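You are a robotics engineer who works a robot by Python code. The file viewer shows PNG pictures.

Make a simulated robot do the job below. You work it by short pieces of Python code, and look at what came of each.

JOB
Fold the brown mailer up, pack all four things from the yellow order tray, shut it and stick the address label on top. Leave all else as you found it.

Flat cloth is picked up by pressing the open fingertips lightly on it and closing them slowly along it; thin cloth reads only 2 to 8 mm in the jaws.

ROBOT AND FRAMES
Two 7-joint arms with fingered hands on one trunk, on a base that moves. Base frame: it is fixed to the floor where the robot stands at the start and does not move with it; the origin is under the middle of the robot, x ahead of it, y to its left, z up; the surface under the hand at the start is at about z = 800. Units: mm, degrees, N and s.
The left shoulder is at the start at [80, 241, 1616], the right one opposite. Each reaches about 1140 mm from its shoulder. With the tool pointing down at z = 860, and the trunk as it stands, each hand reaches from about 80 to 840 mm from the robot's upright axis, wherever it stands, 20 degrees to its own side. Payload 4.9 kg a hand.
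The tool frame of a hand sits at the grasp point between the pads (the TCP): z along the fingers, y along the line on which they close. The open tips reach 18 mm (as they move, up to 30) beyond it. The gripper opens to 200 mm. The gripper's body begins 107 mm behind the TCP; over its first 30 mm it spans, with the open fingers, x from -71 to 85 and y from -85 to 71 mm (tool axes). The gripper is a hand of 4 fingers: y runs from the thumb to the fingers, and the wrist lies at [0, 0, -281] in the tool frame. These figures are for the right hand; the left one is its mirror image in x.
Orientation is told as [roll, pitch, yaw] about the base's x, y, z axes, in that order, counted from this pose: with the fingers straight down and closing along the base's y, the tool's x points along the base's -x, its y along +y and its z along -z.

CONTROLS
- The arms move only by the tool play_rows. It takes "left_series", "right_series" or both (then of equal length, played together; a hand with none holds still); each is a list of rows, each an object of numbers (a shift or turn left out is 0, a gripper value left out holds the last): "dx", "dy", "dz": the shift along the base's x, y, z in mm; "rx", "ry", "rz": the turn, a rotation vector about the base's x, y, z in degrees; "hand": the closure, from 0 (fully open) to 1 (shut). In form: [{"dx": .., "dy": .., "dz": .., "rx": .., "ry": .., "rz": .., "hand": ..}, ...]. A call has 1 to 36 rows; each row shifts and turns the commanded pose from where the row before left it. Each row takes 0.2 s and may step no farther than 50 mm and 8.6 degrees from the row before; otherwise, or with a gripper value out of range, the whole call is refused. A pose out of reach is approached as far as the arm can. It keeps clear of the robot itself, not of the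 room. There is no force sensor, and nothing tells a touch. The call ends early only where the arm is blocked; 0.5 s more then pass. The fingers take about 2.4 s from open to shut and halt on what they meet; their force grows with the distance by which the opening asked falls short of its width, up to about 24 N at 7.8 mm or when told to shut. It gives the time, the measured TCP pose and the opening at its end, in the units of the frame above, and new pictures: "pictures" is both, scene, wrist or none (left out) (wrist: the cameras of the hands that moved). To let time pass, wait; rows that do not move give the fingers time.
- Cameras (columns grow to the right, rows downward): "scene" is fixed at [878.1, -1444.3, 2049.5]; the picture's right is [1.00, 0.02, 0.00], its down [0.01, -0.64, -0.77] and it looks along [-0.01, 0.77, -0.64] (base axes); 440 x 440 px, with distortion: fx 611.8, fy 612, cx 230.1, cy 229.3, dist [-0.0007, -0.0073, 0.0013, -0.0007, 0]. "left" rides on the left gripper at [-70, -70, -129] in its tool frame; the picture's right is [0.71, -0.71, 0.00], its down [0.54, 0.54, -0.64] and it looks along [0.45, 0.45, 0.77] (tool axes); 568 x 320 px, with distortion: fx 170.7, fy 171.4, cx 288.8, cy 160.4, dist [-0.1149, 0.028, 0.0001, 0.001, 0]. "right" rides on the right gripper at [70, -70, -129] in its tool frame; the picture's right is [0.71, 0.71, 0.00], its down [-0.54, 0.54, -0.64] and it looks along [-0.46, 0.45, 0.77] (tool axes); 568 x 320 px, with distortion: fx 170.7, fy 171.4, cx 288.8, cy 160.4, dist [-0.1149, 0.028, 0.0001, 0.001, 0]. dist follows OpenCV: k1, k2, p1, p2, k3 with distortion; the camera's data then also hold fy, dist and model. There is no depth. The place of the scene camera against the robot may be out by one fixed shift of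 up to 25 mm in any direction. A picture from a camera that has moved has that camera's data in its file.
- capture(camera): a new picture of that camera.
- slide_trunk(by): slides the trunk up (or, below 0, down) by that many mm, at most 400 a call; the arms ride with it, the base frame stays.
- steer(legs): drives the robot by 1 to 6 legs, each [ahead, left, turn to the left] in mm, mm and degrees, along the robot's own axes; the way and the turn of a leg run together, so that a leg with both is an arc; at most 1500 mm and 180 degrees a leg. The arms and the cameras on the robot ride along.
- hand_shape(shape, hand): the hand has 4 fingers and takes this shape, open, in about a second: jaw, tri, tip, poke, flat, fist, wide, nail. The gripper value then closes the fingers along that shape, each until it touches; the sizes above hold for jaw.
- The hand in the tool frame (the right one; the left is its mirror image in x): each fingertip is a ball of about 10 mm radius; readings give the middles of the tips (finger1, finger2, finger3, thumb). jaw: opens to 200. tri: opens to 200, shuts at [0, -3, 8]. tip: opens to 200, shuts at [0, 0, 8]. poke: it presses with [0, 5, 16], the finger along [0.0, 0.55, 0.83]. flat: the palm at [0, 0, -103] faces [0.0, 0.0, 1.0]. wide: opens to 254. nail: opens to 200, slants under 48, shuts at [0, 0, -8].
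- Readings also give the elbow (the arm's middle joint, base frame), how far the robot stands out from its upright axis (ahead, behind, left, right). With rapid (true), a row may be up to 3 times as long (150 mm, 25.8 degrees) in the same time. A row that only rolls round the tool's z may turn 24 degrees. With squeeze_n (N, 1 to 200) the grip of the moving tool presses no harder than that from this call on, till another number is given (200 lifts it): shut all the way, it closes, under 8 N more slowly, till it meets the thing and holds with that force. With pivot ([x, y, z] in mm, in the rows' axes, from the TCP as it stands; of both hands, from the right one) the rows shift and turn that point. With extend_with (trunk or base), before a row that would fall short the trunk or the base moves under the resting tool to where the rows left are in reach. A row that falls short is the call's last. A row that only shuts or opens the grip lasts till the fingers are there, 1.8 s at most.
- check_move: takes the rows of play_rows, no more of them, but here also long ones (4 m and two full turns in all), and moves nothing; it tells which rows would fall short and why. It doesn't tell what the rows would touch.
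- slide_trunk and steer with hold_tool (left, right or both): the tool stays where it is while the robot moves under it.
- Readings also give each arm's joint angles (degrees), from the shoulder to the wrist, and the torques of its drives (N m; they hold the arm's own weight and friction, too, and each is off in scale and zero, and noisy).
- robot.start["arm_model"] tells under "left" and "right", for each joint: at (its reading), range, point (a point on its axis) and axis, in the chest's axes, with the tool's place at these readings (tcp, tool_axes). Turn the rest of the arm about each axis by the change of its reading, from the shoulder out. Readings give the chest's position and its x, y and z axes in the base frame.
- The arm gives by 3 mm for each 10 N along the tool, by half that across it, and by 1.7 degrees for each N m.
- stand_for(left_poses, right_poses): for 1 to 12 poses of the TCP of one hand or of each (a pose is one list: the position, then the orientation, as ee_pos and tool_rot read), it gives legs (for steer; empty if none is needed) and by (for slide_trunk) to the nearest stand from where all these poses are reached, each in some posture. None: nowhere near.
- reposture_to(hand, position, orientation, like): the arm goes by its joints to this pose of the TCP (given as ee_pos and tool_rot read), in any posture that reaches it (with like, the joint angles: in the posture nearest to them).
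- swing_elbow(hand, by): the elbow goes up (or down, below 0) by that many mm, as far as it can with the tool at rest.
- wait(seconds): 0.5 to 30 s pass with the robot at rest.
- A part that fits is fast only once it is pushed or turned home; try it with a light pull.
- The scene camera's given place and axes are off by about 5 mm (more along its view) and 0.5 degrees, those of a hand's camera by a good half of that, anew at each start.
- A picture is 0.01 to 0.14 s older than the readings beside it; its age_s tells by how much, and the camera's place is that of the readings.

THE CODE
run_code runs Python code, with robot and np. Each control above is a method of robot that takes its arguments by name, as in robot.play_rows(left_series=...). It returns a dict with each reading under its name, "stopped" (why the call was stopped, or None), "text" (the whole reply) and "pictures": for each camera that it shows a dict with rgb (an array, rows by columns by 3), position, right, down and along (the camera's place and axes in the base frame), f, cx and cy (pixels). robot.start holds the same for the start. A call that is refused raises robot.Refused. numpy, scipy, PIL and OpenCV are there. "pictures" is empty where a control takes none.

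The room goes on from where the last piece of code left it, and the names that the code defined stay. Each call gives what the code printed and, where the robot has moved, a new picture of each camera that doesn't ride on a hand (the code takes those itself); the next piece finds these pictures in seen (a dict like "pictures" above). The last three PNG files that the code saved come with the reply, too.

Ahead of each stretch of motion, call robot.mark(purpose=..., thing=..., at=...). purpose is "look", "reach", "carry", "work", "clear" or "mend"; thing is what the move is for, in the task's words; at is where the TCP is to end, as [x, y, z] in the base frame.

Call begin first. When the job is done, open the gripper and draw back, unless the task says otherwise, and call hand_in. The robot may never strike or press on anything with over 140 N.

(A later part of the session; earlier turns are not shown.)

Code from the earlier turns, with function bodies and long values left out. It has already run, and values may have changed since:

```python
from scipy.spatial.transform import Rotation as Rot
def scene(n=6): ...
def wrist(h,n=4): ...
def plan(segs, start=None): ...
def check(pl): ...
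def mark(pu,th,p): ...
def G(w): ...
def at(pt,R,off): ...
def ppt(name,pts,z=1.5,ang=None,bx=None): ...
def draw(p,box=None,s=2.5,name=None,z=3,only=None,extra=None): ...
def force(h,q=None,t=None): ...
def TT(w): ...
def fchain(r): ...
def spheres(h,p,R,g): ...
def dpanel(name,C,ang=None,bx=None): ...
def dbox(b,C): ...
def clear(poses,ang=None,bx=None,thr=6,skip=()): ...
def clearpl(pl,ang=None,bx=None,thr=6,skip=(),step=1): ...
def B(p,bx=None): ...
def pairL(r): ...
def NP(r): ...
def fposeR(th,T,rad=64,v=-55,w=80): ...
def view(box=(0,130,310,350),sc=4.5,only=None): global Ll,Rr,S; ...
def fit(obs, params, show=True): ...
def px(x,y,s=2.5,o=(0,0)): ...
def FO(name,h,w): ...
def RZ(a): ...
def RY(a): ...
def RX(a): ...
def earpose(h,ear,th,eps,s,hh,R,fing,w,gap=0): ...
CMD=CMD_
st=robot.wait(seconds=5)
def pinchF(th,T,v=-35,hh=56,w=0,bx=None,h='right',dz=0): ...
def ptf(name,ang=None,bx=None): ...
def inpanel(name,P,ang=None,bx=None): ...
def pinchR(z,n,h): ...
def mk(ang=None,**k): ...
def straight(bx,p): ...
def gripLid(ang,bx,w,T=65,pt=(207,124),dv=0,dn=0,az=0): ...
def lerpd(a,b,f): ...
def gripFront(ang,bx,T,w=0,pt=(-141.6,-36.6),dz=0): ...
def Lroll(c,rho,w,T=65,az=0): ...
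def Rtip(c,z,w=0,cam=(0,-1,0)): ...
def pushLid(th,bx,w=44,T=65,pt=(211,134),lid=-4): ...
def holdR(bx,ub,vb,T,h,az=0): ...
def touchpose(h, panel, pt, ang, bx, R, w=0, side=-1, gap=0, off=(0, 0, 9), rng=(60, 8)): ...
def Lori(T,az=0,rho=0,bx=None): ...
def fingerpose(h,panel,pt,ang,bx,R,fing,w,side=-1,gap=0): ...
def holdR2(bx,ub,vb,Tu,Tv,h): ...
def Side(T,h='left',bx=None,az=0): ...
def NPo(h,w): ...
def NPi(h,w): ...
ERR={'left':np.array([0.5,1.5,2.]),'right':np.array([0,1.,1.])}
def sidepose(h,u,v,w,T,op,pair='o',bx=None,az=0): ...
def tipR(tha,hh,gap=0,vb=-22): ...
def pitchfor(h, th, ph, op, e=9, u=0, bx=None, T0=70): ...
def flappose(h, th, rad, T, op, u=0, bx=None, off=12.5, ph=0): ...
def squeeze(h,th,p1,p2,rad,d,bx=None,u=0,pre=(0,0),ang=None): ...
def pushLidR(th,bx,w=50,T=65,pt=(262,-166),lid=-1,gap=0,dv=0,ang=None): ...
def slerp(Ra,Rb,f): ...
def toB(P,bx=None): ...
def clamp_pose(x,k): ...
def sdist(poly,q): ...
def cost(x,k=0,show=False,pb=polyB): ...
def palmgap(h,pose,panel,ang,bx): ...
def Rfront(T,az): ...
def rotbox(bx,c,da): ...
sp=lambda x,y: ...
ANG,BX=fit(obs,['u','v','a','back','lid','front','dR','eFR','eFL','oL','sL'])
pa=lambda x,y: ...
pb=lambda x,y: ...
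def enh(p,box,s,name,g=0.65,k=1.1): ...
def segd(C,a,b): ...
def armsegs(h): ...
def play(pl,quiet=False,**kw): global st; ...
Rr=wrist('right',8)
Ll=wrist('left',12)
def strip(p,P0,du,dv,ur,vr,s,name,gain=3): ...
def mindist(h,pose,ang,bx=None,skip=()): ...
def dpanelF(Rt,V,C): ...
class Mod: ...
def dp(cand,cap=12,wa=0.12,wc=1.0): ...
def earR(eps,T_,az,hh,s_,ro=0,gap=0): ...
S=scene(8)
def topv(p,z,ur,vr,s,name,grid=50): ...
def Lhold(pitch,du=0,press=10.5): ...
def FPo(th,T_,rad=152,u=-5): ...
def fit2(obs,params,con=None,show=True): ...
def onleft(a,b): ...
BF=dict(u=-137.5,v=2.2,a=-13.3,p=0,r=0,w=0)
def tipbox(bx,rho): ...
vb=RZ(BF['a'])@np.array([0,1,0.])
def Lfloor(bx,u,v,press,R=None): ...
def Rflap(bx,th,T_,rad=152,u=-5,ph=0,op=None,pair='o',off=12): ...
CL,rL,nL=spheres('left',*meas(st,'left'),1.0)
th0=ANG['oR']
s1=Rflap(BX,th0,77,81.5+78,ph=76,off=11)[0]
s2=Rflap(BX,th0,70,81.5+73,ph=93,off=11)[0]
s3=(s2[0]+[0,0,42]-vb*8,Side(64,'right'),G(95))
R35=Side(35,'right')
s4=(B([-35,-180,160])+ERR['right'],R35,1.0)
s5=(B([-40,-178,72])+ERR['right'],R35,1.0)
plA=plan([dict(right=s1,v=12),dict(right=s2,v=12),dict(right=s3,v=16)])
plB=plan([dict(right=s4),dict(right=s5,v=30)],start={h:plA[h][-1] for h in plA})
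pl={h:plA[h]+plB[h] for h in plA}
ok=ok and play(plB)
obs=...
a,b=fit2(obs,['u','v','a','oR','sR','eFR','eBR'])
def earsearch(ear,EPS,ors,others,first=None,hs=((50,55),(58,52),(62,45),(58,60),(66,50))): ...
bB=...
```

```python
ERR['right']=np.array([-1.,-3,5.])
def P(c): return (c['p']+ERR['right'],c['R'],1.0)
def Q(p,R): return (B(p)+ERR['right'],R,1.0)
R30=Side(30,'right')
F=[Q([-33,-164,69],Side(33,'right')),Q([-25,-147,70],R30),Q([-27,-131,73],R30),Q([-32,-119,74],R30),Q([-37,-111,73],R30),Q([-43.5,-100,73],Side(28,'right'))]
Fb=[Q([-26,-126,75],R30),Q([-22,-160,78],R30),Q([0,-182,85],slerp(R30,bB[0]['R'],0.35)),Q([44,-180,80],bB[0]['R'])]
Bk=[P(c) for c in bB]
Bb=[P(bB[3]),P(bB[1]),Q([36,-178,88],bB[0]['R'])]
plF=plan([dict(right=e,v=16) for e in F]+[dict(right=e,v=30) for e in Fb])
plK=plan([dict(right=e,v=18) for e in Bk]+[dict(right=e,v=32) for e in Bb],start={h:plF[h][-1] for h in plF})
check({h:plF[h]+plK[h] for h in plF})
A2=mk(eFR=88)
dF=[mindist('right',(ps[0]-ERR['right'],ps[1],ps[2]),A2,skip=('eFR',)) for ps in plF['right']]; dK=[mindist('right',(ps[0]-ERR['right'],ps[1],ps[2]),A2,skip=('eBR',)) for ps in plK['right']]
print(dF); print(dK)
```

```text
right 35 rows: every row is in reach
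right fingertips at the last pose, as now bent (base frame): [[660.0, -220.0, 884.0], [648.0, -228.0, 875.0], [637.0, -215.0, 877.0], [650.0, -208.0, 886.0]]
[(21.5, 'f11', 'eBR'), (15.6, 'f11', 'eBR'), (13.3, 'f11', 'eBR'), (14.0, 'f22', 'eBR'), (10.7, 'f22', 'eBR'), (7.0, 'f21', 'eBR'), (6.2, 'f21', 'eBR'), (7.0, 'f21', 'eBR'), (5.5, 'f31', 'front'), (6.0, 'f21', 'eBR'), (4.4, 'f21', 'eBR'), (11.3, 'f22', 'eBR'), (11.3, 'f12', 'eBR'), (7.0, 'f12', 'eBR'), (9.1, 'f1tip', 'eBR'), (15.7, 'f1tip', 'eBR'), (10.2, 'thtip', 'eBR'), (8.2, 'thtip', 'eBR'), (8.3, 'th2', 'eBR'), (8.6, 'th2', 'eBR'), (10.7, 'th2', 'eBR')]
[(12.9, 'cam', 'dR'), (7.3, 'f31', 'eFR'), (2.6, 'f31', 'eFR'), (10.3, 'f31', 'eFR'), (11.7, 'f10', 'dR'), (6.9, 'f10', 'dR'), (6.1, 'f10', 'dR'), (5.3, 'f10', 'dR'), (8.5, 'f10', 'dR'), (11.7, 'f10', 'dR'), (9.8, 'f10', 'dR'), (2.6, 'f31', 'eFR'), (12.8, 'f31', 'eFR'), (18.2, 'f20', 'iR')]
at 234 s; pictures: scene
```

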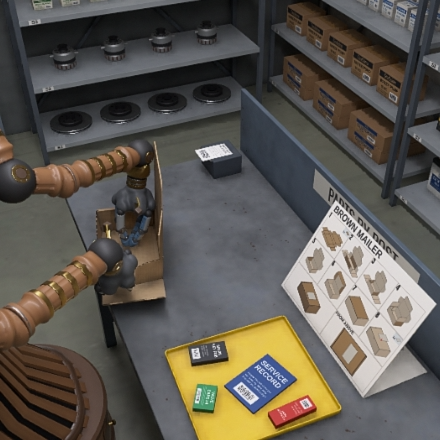

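```python
mark('work','front right ear of the mailer',F[-1][0])
ok=play(plan([dict(right=e,v=16) for e in F]))
Rr1=wrist('right',2); ANG['eFR']=160; draw(Rr1,name='c.png',z=1.5)
mark('reach','back right ear of the mailer',Fb[-1][0])
ok=ok and play(plan([dict(right=e,v=30) for e in Fb]))
ANG['eFR']=88
S=scene(4); Rr=wrist('right',3); draw(S,(0,110,310,330),4.5,'a.png',z=1.5); _=draw(Rr,name='b.png',z=1.5)
```

```text
left pos [-124.2   48.2   23.1] err [3.5 2.1 5.8] rot [ 0.2 -0.8 -0.4] w 0.0 F [ -1.5  -4.7 -27.8] 
   q [101.4, -45.2, -70.0, 93.9, -42.0, -96.9, 4.7] tips [[-8.5, -1.1, 8.4], [0.0, 9.5, 8.1], [8.9, -1.1, 8.9], [1.0, -9.4, 8.8]]
right pos [-200.1  -81.1   73.9] err [ 1.4  3.8 -4.1] rot [-0.5 -1.1 -1.4] w 0.0 F [-0.5  1.8 -1.7] 
   q [-73.1, -33.3, 36.7, 121.9, 33.9, -70.2, 99.4] tips [[10.0, 1.5, 9.8], [0.9, 9.6, 10.6], [-11.9, 0.1, 8.9], [0.4, -9.0, 9.3]]
left pos [-124.2   48.2   23.1] err [3.5 2.1 5.8] rot [ 0.3 -0.9 -0.3] w 0.0 F [ -1.6  -4.8 -27. ] 
   q [101.5, -45.2, -70.0, 93.7, -42.0, -96.8, 4.8] tips [[-8.5, -1.1, 8.4], [0.0, 9.5, 8.1], [8.9, -1.1, 8.9], [1.0, -9.4, 8.8]]
right pos [-134.3 -181.    81. ] err [ 0.3  1.8 -4. ] rot [-1.2  0.  -1.3] w 0.0 F [ 1.8  0.8 -1.5] 
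   q [-39.5, -31.7, 21.6, 123.8, 16.0, -59.8, 142.3] tips [[10.0, 1.5, 9.8], [0.9, 9.6, 10.6], [-11.9, 0.1, 8.9], [0.4, -9.0, 9.3]]
at 240 s; pictures: scene, c.png, a.png, b.png
```

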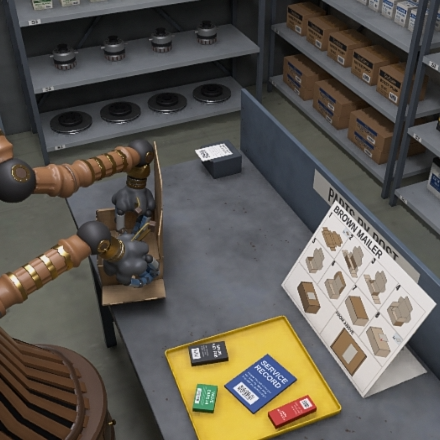

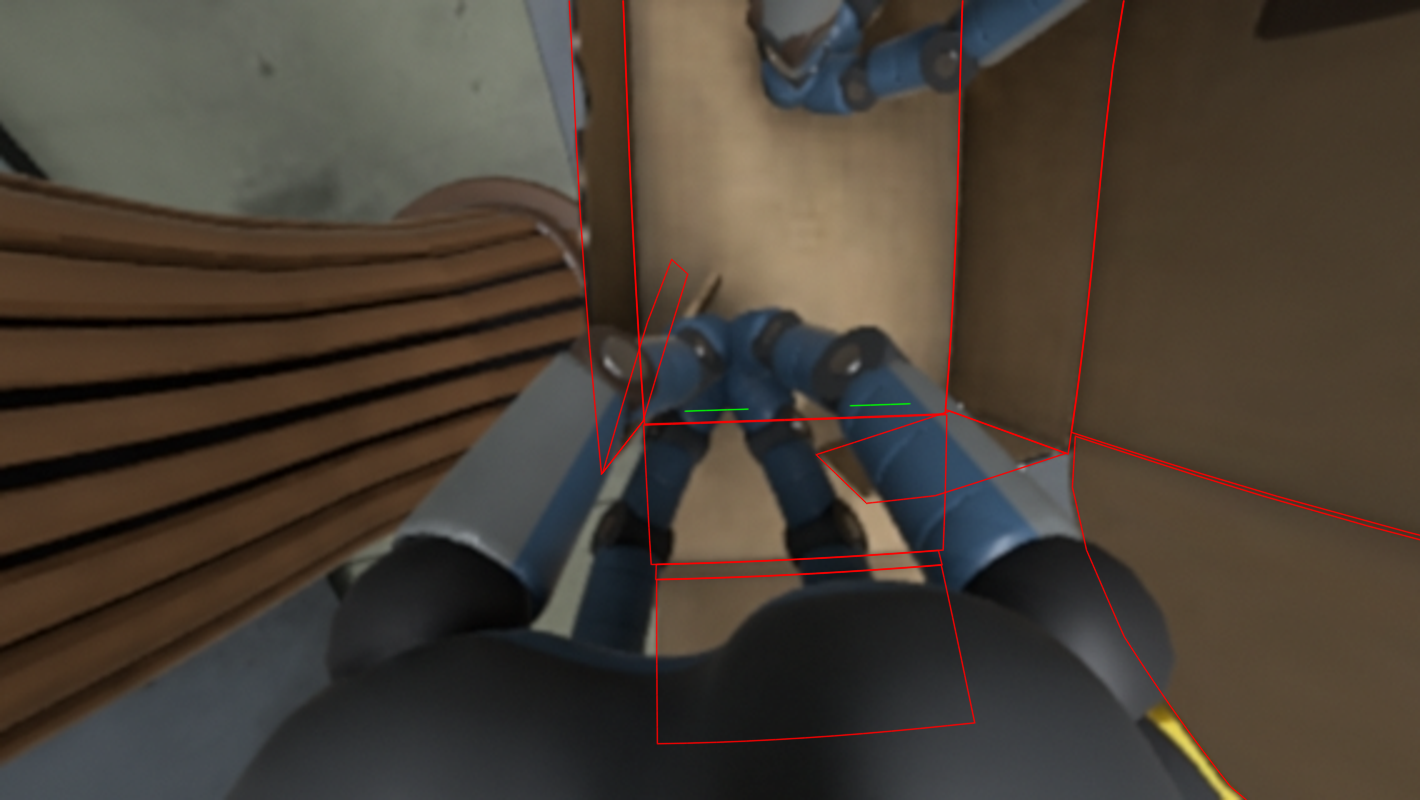

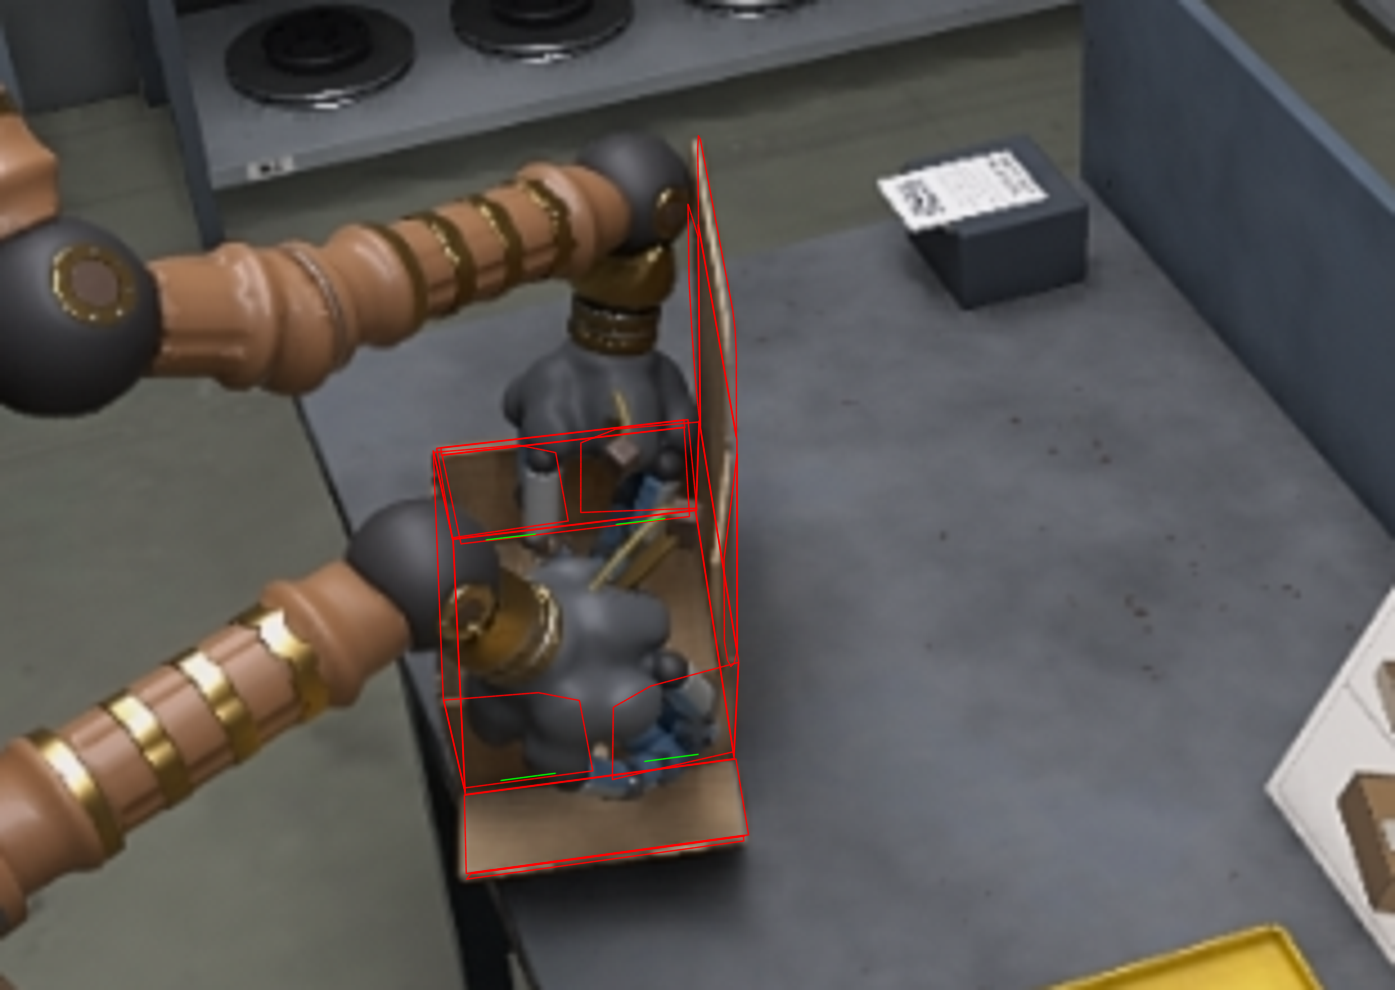

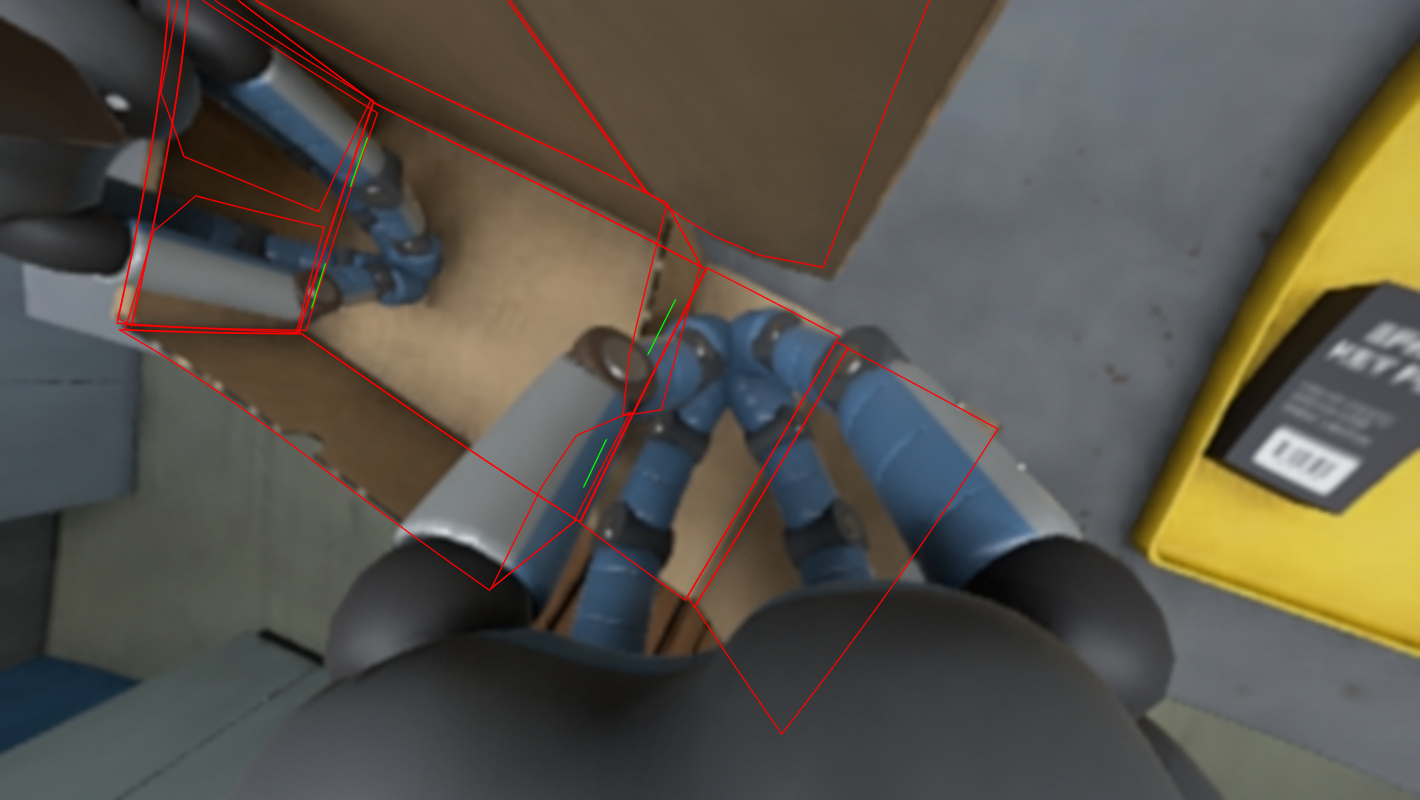

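```python
def earTip(ear,eps,R,hh,s_):
    A=mk(**{ear:eps}); M=Mod(A); n=-M.P[ear][0][0][:,2]; uu=-86.5-hh if ear[1]=='F' else 86+hh
    tips=np.array([R@FO(f,'right',0) for f in ('f1','f2','f3','th')]); d=tips@n; w_=np.exp(-(d-d.min())/2); c=(tips*w_[:,None]).sum(0)/w_.sum()
    p=ppt(ear,[(uu,-128-s_)],1.5,A)[0]+n*(12+(c@n-d.min()))-c
    C,r,nm=spheres('right',p,R,1.0); dl=(np.linalg.norm(C[:,None]-CL[None],axis=2)-r[:,None]-rL[None]).min()
    print(eps,toB(p),M.mind(C,r,nm,[ear]),M.mind(C,r,nm,['dR','lid','eFR' if ear[1]=='B' else 'eBR','front','iR','back']),'L',round(dl))
    return (p+ERR['right'],R,1.0)
ANG['eFR']=84
for o in [(44,-60,18),(48,-60,18),(50,-65,18),(50,-65,10)]:
    R_=Side(o[0],'right',az=o[1])@RZ(o[2]); print(o); e=earTip('eBR',158,R_,62,52)
print(st['right_joint angles'])
```

```text
(44, -60, 18)
158 [ 52.1 -89.3  67.2] (-1.4, 'thtip', 'eBR') (6.7, 'f20', 'eFR') L 18
(48, -60, 18)
158 [ 52.1 -88.9  66.6] (-1.3, 'thtip', 'eBR') (6.2, 'f20', 'eFR') L 20
(50, -65, 18)
158 [ 51.9 -89.8  65.9] (-1.3, 'thtip', 'eBR') (0.5, 'f20', 'eFR') L 21
(50, -65, 10)
158 [ 52.1 -88.9  66.2] (-1.2, 'thtip', 'eBR') (7.0, 'f20', 'eFR') L 18
[-39.5, -31.7, 21.6, 123.8, 16.0, -59.8, 142.3]
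at 240 s; pictures: none, as the robot has not moved
```

```python
R44=Side(44,'right',az=-60)@RZ(18)
Bk=[P(c) for c in bB[:4]]+[earTip('eBR',146,Side(40,'right',az=-60)@RZ(18),67,50),earTip('eBR',160,R44,66,50)]
plK=plan([dict(right=e,v=18) for e in Bk]); check(plK)
mark('work','back right ear of the mailer',Bk[-1][0])
ok=play(plK)
ANG['eBR']=160
S=scene(4); Rr=wrist('right',3); draw(S,(0,110,310,330),4.5,'a.png',z=1.5); _=draw(Rr,name='b.png',z=1.5)
```

```text
146 [  46.4 -101.9   73. ] (-2.7, 'th2', 'eBR') (7.3, 'f10', 'dR') L 24
160 [ 54.7 -89.3  71.1] (-1.4, 'thtip', 'eBR') (4.5, 'f10', 'dR') L 16
right 7 rows: every row is in reach
right fingertips at the last pose, as now bent (base frame): [[660.0, -132.0, 867.0], [650.0, -135.0, 859.0], [643.0, -122.0, 862.0], [653.0, -120.0, 871.0]]
left pos [-124.3   48.1   23.1] err [3.4 2.1 5.8] rot [ 0.2 -0.8 -0.3] w 0.0 F [ -3.   -3.8 -27.5] 
   q [101.4, -45.2, -70.0, 93.8, -41.9, -96.9, 4.8] tips [[-8.5, -1.1, 8.4], [0.0, 9.5, 8.1], [8.9, -1.1, 8.9], [1.0, -9.4, 8.8]]
right pos [-100.8  -94.4   72. ] err [ 2.7  2.7 -4.1] rot [-0.8  0.6 -1.6] w 0.0 F [ 3.4  0.4 -2. ] 
   q [-11.1, -26.7, -9.7, 117.7, -8.9, -48.2, 158.8] tips [[11.4, 0.3, 10.0], [-1.0, 9.5, 10.1], [-10.6, 0.2, 9.7], [-0.2, -9.1, 9.7]]
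at 242 s; pictures: scene, a.png, b.png
```

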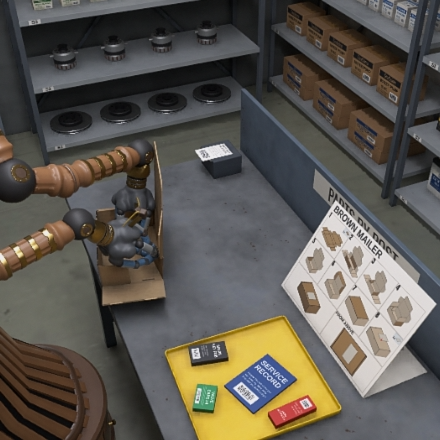

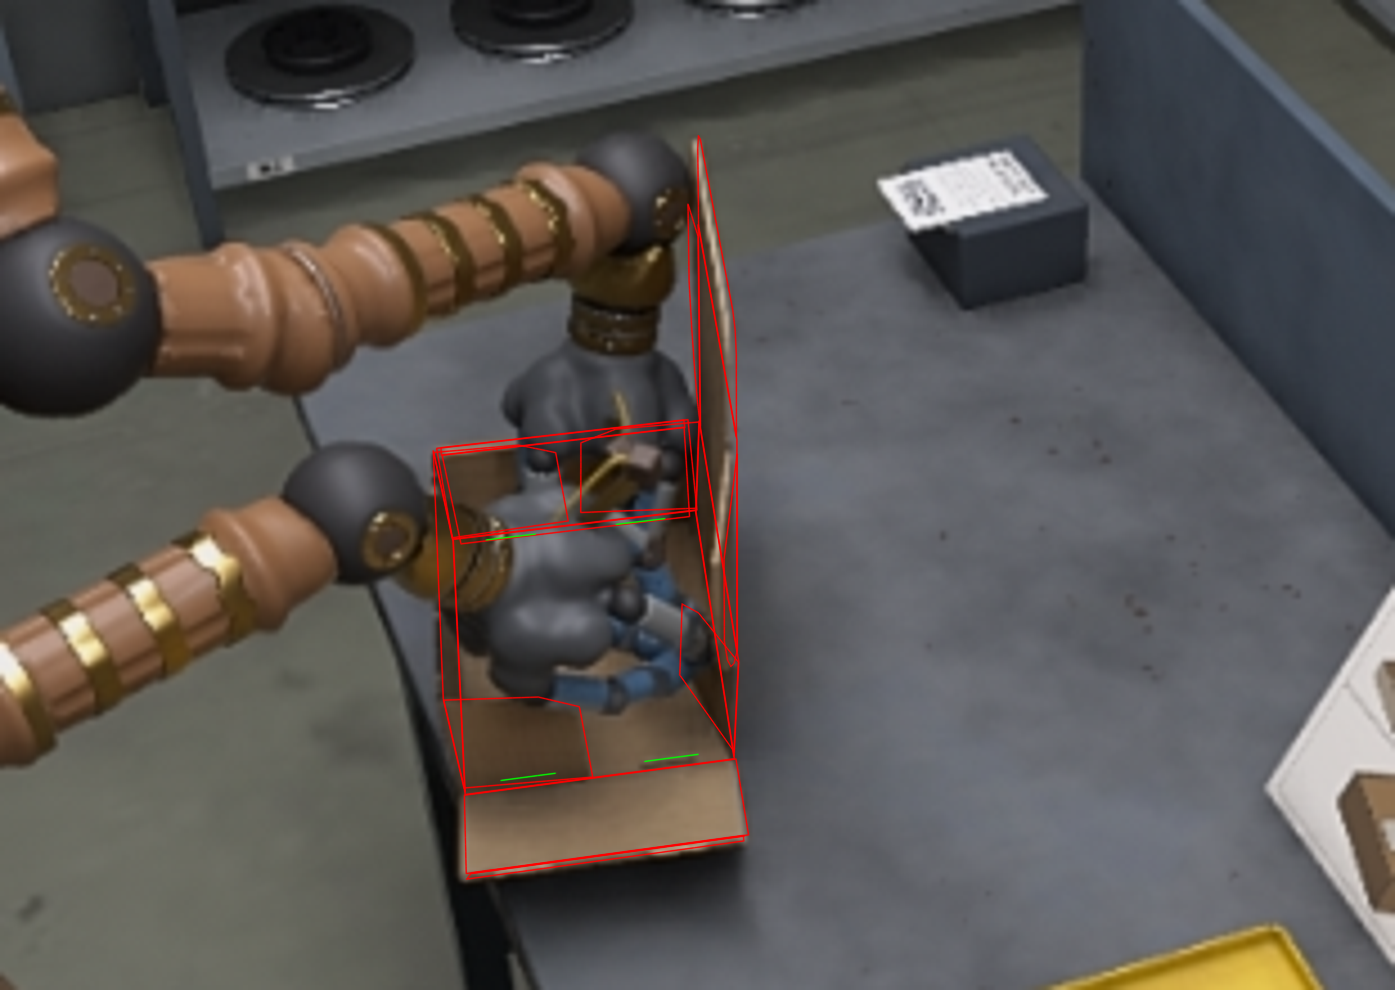

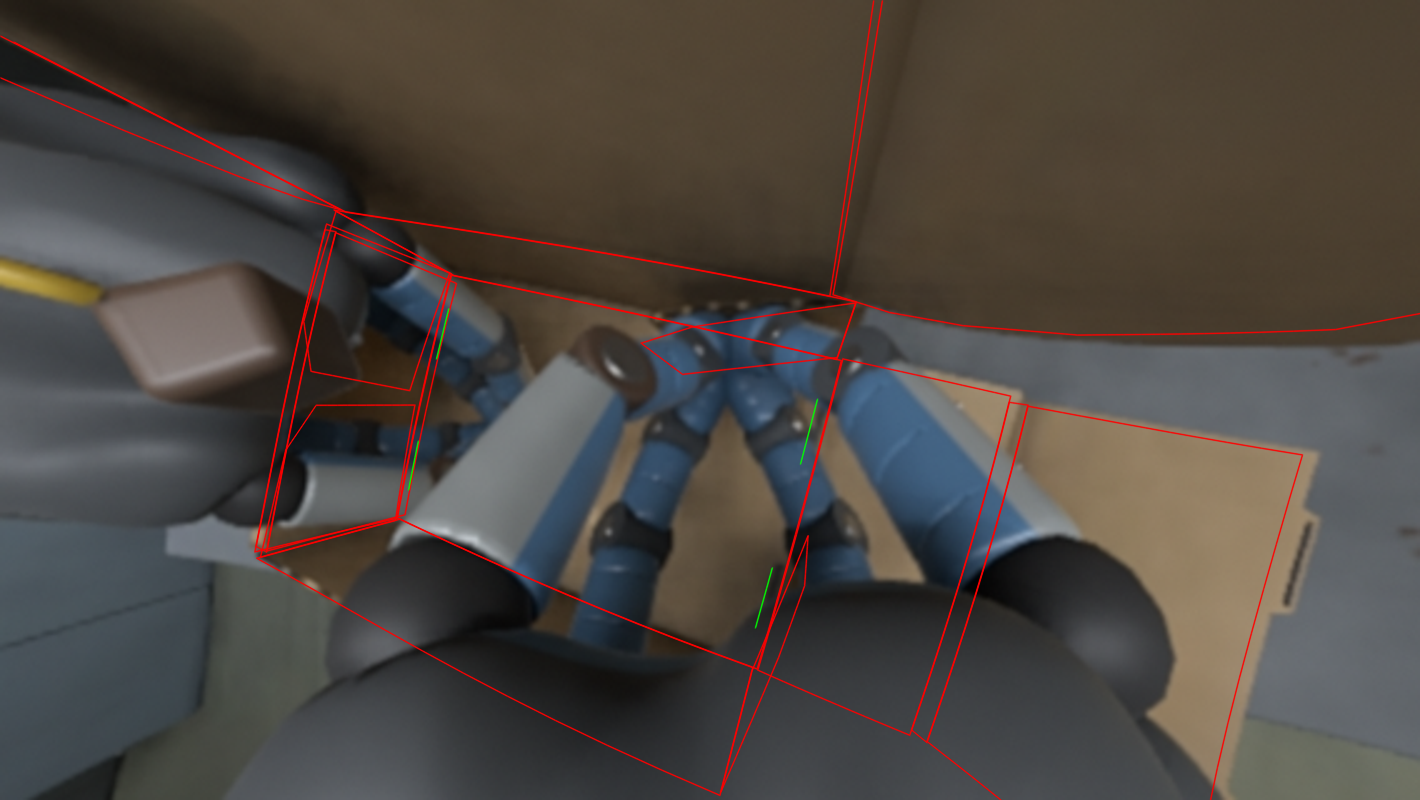

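```python
ANG.update(eBR=98,eFR=84)
Rz=lambda T_,az,ro=0: Side(T_,'right',az=az)@RZ(ro)
F=[earTip('eFR',84,Rz(33,0),62,52),earTip('eFR',105,Rz(32,8,8),63,50),earTip('eFR',125,Rz(32,18,16),64,50),earTip('eFR',145,Rz(34,28,24),65,50),earTip('eFR',163,Rz(36,36,30),66,50)]
back1=[Bk[3],Bk[1],Q([25,-178,84],slerp(bB[0]['R'],Rz(33,0),0.3)),Q([-28,-176,76],Rz(33,0))]
pl1=plan([dict(right=e,v=30) for e in back1]); pl2=plan([dict(right=e,v=18) for e in F],start={h:pl1[h][-1] for h in pl1})
check({h:pl1[h]+pl2[h] for h in pl1})
print([mindist('right',(ps[0]-ERR['right'],ps[1],ps[2]),ANG,skip=('eBR',) if i<6 else ()) for i,ps in enumerate(pl1['right'])])
print([mindist('right',(ps[0]-ERR['right'],ps[1],ps[2]),ANG,skip=('eFR',)) for i,ps in enumerate(pl2['right'])])
```

```text
84 [ -40.7 -156.1   68. ] (-3.7, 'f12', 'eFR') (15.6, 'th1', 'front') L 100
105 [ -31.8 -137.3   68.9] (-6.2, 'th2', 'eFR') (11.3, 'f11', 'eBR') L 79
125 [ -32.9 -118.9   69.4] (-5.9, 'th2', 'eFR') (15.9, 'f11', 'eBR') L 61
145 [ -41.2 -102.8   69.4] (-5.5, 'th2', 'eFR') (13.5, 'f21', 'eBR') L 49
163 [-52.7 -90.6  70.3] (-4.9, 'th2', 'eFR') (3.1, 'f31', 'front') L 40
right 24 rows: every row is in reach
right fingertips at the last pose, as now bent (base frame): [[543.0, -140.0, 865.0], [545.0, -153.0, 857.0], [532.0, -159.0, 861.0], [531.0, -146.0, 868.0]]
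[(8.1, 'f10', 'dR'), (11.7, 'f10', 'dR'), (9.8, 'f10', 'dR'), (4.0, 'f31', 'eFR'), (1.7, 'f31', 'eFR'), (5.4, 'f31', 'eFR'), (12.7, 'f10', 'dR'), (11.8, 'f10', 'dR'), (10.9, 'f10', 'dR'), (10.7, 'f10', 'dR'), (12.7, 'f20', 'iR'), (14.3, 'f20', 'iR'), (15.3, 'th2', 'eFR'), (15.7, 'th2', 'eFR'), (16.5, 'f12', 'eFR')]
[(27.3, 'th1', 'front'), (15.6, 'th1', 'front'), (17.7, 'th1', 'front'), (11.3, 'f11', 'eBR'), (11.9, 'f11', 'eBR'), (15.9, 'f11', 'eBR'), (16.2, 'f21', 'eBR'), (13.5, 'f21', 'eBR'), (3.1, 'f31', 'front')]
at 242 s; pictures: scene
```

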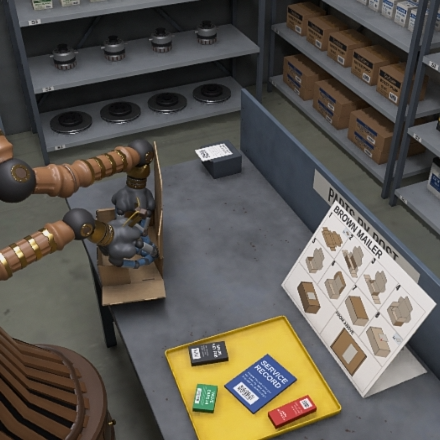

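```python
F[-1]=earTip('eFR',161,Rz(36,36,30),66,50)
mark('work','front right ear of the mailer',F[-1][0])
ok=play(plan([dict(right=e,v=30) for e in back1]+[dict(right=e,v=18) for e in F]),quiet=True)
Rr1=wrist('right',2); ANG['eFR']=161; draw(Rr1,name='c.png',z=1.5); ANG['eFR']=93
OP=55
pre=sidepose('right',-5,-308,54,62,OP)
segs=[dict(right=F[2],v=30),dict(right=Q([-25,-160,82],Rz(33,6,6)),v=30),dict(right=(B([-12,-215,150])+ERR['right'],Side(46,'right'),G(25))),dict(right=(pre[0]+[0,0,55],pre[1],pre[2])),dict(right=pre,v=28)]
pl=plan(segs); ds=[mindist('right',(ps[0]-ERR['right'],ps[1],ps[2]),ANG,skip=('eFR',) if i<6 else ()) for i,ps in enumerate(pl['right'])]; print(ds)
if ok and min(d[0] for d in ds)>4:
    mark('reach','right side flap of the mailer',pre[0]); play(pl)
S=scene(4); Rr=wrist('right',3); draw(S,(0,110,310,330),4.5,'a.png',z=1.5); _=draw(Rr,name='b.png',z=1.5)
```

```text
161 [-51.2 -91.9  70.1] (-4.9, 'th2', 'eFR') (4.7, 'f31', 'front') L 41
[(14.1, 'f31', 'front'), (15.9, 'f11', 'eBR'), (13.2, 'f11', 'eBR'), (26.4, 'f12', 'eBR'), (38.2, 'f20', 'iR'), (41.1, 'f10', 'dR'), (42.5, 'f10', 'dR'), (41.7, 'f21', 'iR'), (32.4, 'f2tip', 'iR'), (37.2, 'f2tip', 'iR'), (21.7, 'f2tip', 'iR'), (17.0, 'thtip', 'iR')]
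left pos [-124.5   48.    23.1] err [3.2 1.9 5.8] rot [ 0.2 -0.8 -0.3] w 0.0 F [ -3.2  -3.7 -26.7] 
   q [101.5, -45.2, -69.9, 93.9, -41.9, -96.9, 4.6] tips [[-8.5, -1.1, 8.4], [0.0, 9.5, 8.1], [8.9, -1.1, 8.9], [1.0, -9.4, 8.8]]
right pos [-207.2 -289.7   82. ] err [ 3.3  1.3 -4.2] rot [-0.2 -0.6 -2. ] w 54.8 F [ 0.8  2.8 -0.9] 
   q [-33.7, -27.9, 51.2, 98.3, 83.7, -87.8, 34.9] tips [[36.3, 0.8, 8.0], [-0.1, 37.3, 8.2], [-36.6, -0.4, 7.3], [0.2, -36.9, 8.4]]
at 250 s; pictures: scene, c.png, a.png, b.png
```

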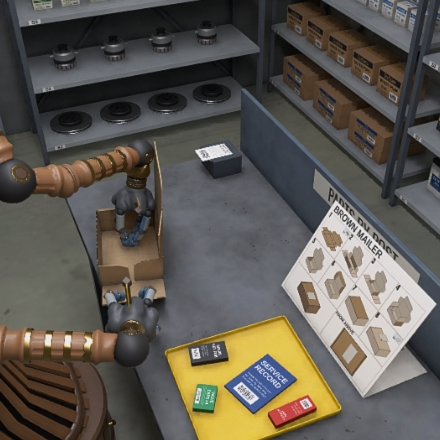

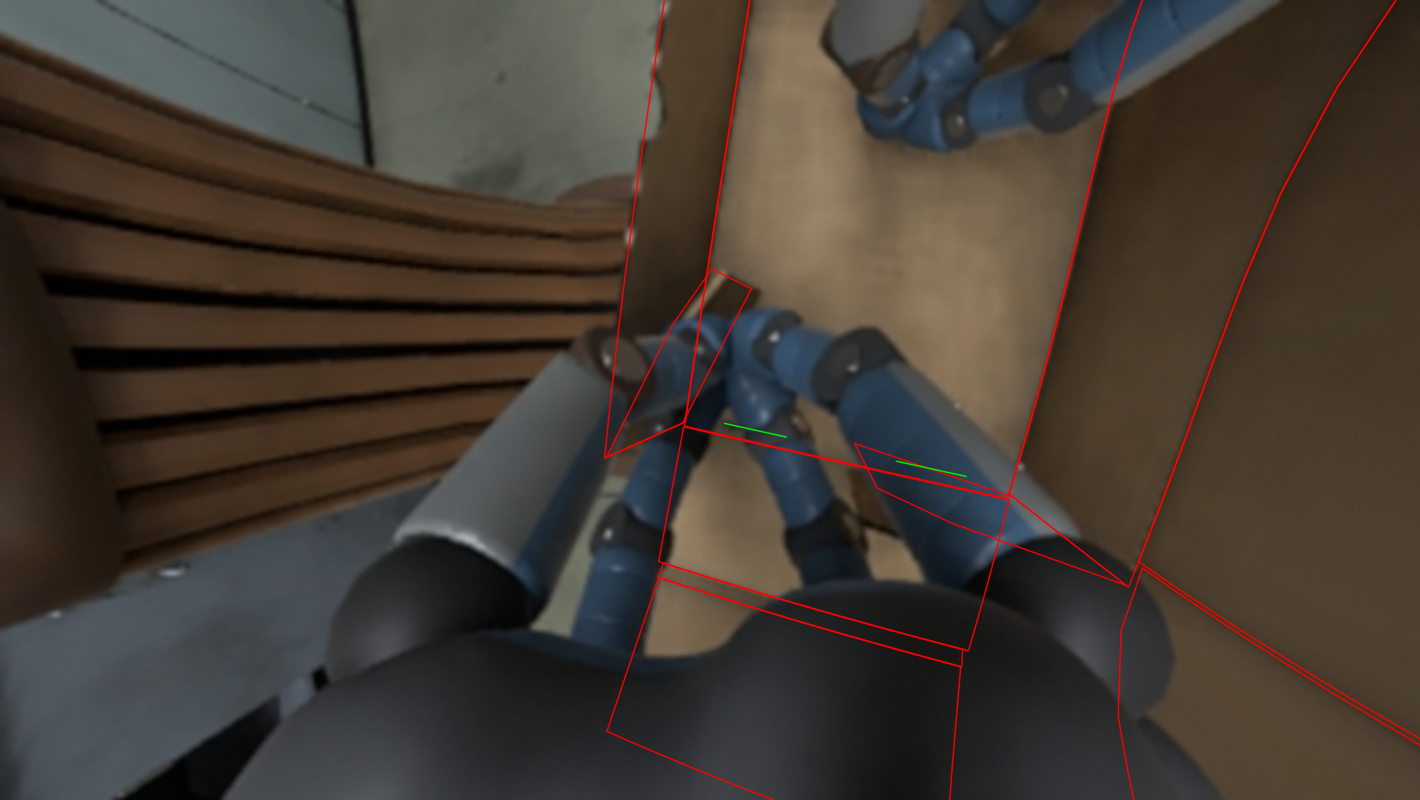

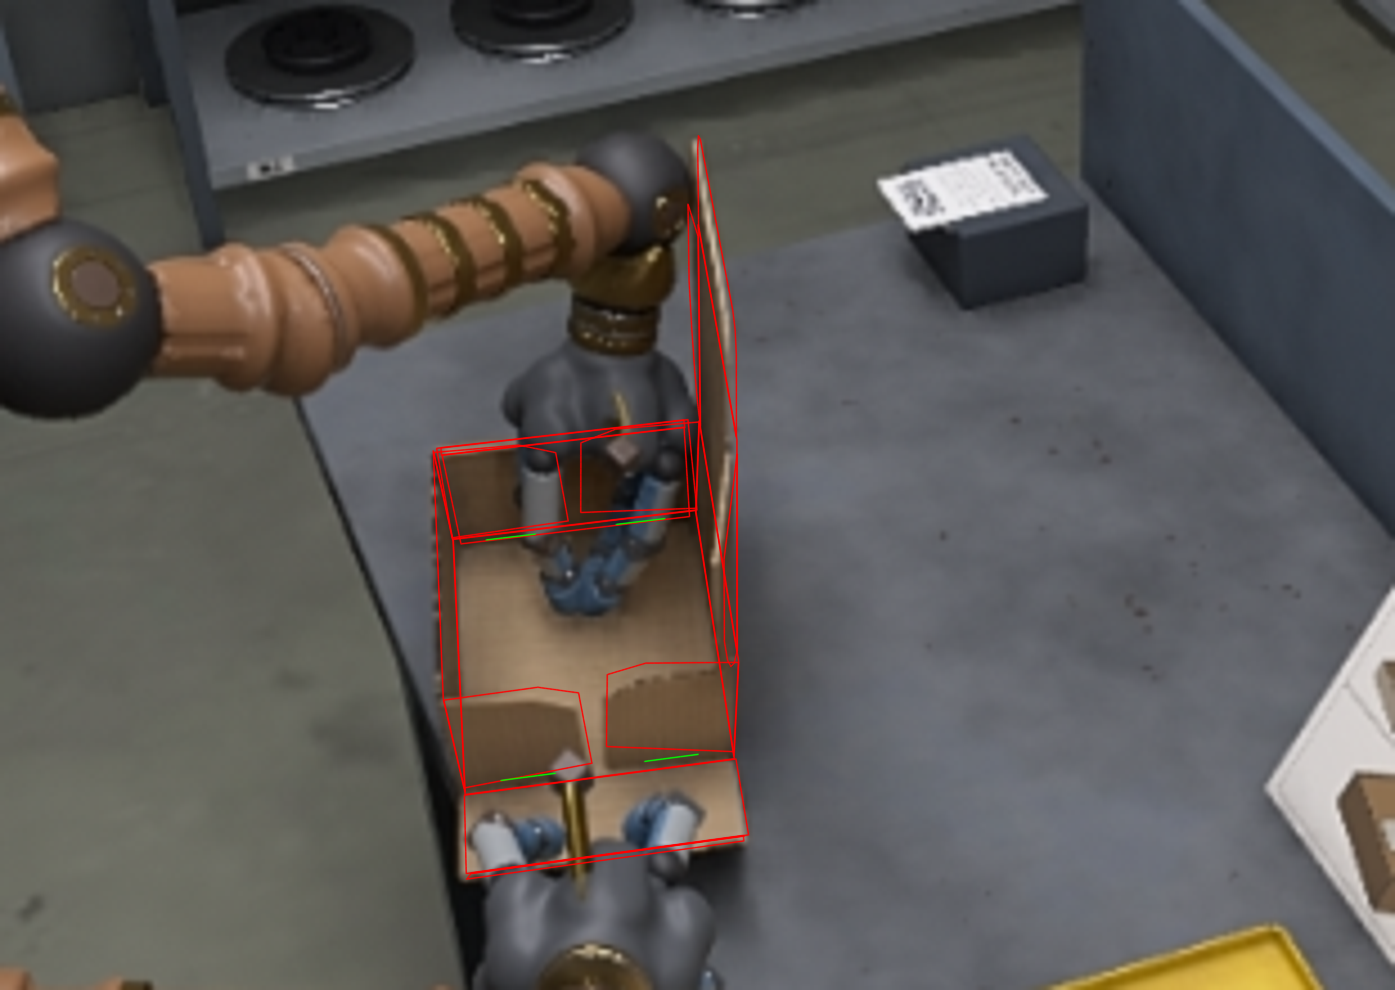

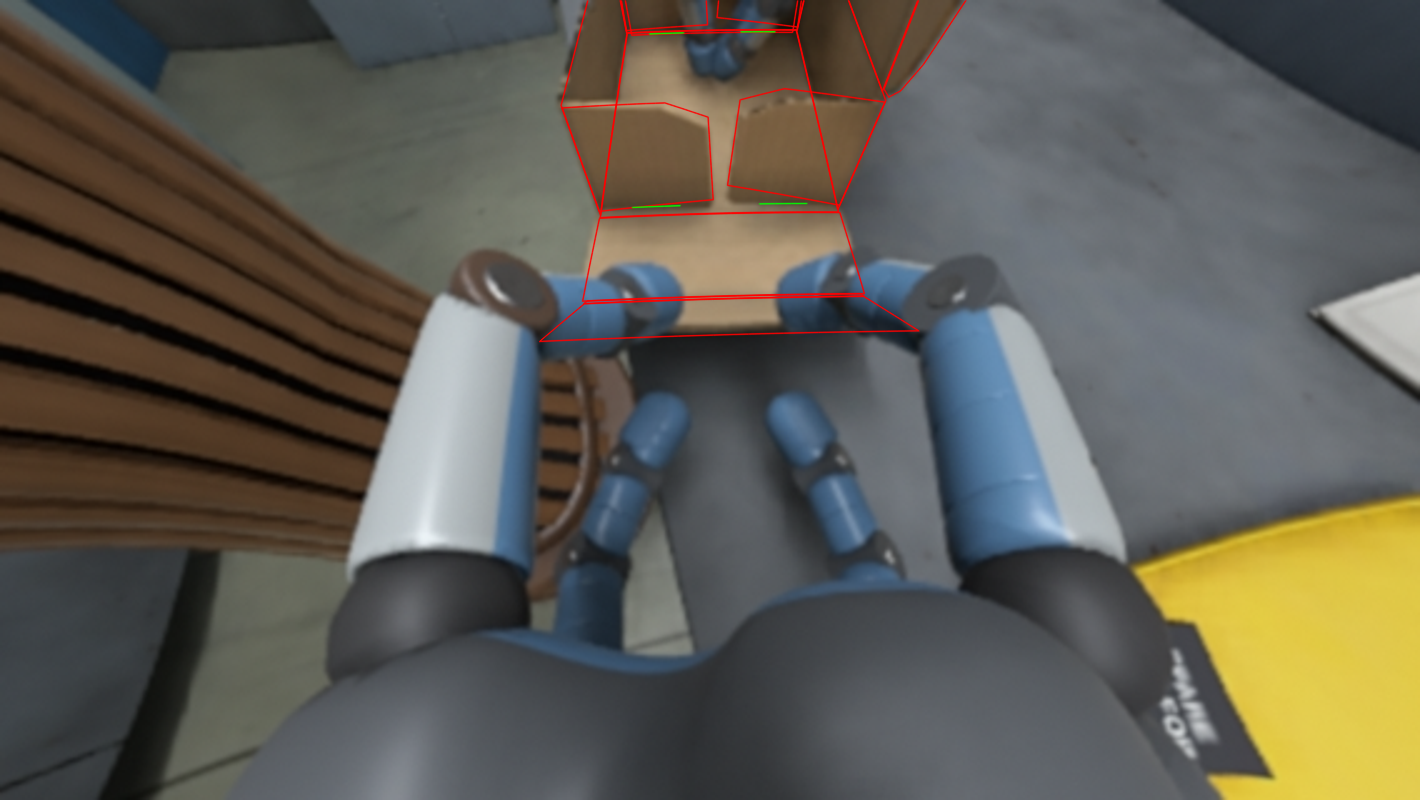

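```python
ANG.update(eFR=88.5,eBR=88.5); BX.update(u=-135.8,v=4.8,a=-13.3)
ERR['right']=np.array([-2.,-2,4.5])
ub=RZ(BX['a'])@np.array([1,0,0.]); vb=RZ(BX['a'])@np.array([0,1,0.])
def upperpose(th,ph,d,T_,op,u=-3,gap=0):
    A=mk(oR=th,sR=ph,iR=0); M=Mod(A); n=-M.P['iR'][0][0][:,2]; R=Side(T_,'right'); C0,r,nm=spheres('right',np.zeros(3),R,G(op))
    up=np.array([x[:2] in ('f1','th') for x in nm])
    p=at(ppt('iR',[(u,-212.5-d)],1.5,A)[0],R,NPi('right',op))+n*40
    p,i,m=M.touch('iR',C0[up],r[up],p,n); p=p+n*gap
    lo=M.mind(C0[~up]+p,r[~up],[x for x,k in zip(nm,up) if not k],['iR','oR','sR','table','tray','dR'])
    E_=ppt('iR',[(81,-301+k) for k in range(0,40,3)],1.5,A)
    print((th,ph),toB(p),[x for x,k in zip(nm,up) if k][i],'rest',lo,M.mind(C0[up]+p,r[up],[x for x,k in zip(nm,up) if k],['dR','lid']),'flap-dR',round(M.d('dR',E_).min(),1))
    return (p+ERR['right'],R,G(op))
U=[upperpose(8,35,58,58,20,gap=10),upperpose(16,42,62,60,28),upperpose(26,49,66,61,48),upperpose(36,56,68,62,70),upperpose(42,60,68,62,82),upperpose(48,65,68,62,94)]
Sq=[]
for th,ph in ((62,74),(76,73),(90,73)):
    ps,A,T_,op=squeeze('right',th,ph,0,58,67,u=-3); Sq.append(ps); C,r,nm=spheres('right',ps[0]-ERR['right'],ps[1],ps[2])
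    print(th,ph,toB(ps[0]),round(T_),round(op),mindist('right',(ps[0]-ERR['right'],ps[1],ps[2]),A,skip=('iR','oR')),round((np.linalg.norm(C[:,None]-CL[None],axis=2)-r[:,None]-rL[None]).min()),dpanel('iR',CL,A).min()-15)
print(toB(CMD['right'][0]))
```

```text
(8, 35) [  -3.  -293.3   17.9] f11 rest (-10.5, 'f21', 'table') (130.1, 'f10', 'dR') flap-dR 107.4
(16, 42) [  -3.  -270.6   57.7] th1 rest (25.9, 'f21', 'table') (94.5, 'f10', 'dR') flap-dR 83.4
(26, 49) [  -3.  -251.5   80.7] thtip rest (33.4, 'f3tip', 'iR') (68.0, 'f11', 'dR') flap-dR 47.4
(36, 56) [  -3.  -228.5   93.4] thtip rest (27.9, 'f2tip', 'iR') (43.2, 'f11', 'dR') flap-dR 11.6
(42, 60) [  -3.  -213.1   96.9] f1tip rest (19.9, 'f3tip', 'sR') (30.7, 'f11', 'dR') flap-dR 3.4
(48, 65) [  -3.  -195.9   97.5] thtip rest (10.9, 'f2tip', 'oR') (20.7, 'f11', 'dR') flap-dR 5.0
62 74 [  -4.5 -158.7   95.8] 64 108 (14.8, 'f22', 'sR') 86 71.8411042238226
76 73 [  -4.5 -136.7   99.7] 51 108 (14.9, 'f2tip', 'sR') 61 50.9464000376483
90 73 [  -4.5 -113.9   97.7] 37 108 (1.8, 'f2tip', 'eBR') 39 44.24463900777441
[  -4.6 -305.    86.2]
at 250 s; pictures: none, as the robot has not moved
```

```python
R60=Side(60,'right')
d1=(B([-3,-317,72])+ERR['right'],R60,G(36)); d2=(B([-3,-313,44])+ERR['right'],R60,G(24)); d3=(B([-3,-286,44])+ERR['right'],R60,G(24))
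RLh2=Rot.from_rotvec(np.radians(17.5)*vb).as_matrix()@Side(13,'left',BF)
Lp=Lfloor(BF,4.5,50,8.5,RLh2); print(Lp[0],CMD['left'][0])
segs=[dict(right=d1,v=16),dict(right=d2,v=16),dict(right=d3,v=16),dict(right=U[1],left=Lp,v=14)]+[dict(right=e,v=14) for e in U[2:]]
pl=plan(segs); check(pl)
ds=[mindist('right',(ps[0]-ERR['right'],ps[1],ps[2]),ANG) for ps in pl['right'][:7]]; print(ds)
mark('work','right side wall of the mailer',U[-1][0])
play(pl)
ANG.update(oR=48,sR=65,lid=-1)
view((0,110,310,330))
```

```text
[-126.6   45.8   18.1] [-127.7   46.    17.3]
left 17 rows: every row is in reach
left fingertips at the last pose, as now bent (base frame): [[572.0, -22.0, 807.0], [569.0, -9.0, 805.0], [557.0, -13.0, 808.0], [560.0, -25.0, 810.0]]
right 17 rows: every row is in reach
right fingertips at the last pose, as now bent (base frame): [[631.0, -224.0, 917.0], [635.0, -248.0, 871.0], [584.0, -257.0, 871.0], [580.0, -233.0, 917.0]]
[(14.4, 'f1tip', 'iR'), (15.9, 'f1tip', 'iR'), (11.9, 'thtip', 'iR'), (13.0, 'f21', 'table'), (3.8, 'f12', 'iR'), (-7.4, 'th1', 'iR'), (-10.5, 'f1tip', 'iR')]
left pos [-123.1   47.3   25. ] err [3.6 1.6 6.9] rot [ 0.1 -1.7  0. ] w 0.0 F [ -1.8  -5.2 -24.4] 
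   q [103.5, -45.2, -71.6, 91.6, -43.9, -98.2, 6.1] tips [[-8.5, -1.1, 8.4], [0.0, 9.5, 8.1], [8.9, -1.1, 8.9], [1.0, -9.4, 8.8]]
right pos [-185.2 -187.1   99. ] err [ 0.6  0.1 -3. ] rot [-0.6 -0.3 -1.6] w 93.6 F [ 1.5  6.1 -1.9] 
   q [-32.4, -27.7, 38.7, 106.2, 78.9, -78.3, 44.2] tips [[57.4, -0.4, 8.2], [-0.2, 55.6, 8.1], [-53.7, 0.4, 6.9], [-0.7, -57.3, 8.0]]
at 255 s; pictures: scene, a.png, b.png, c.png
```

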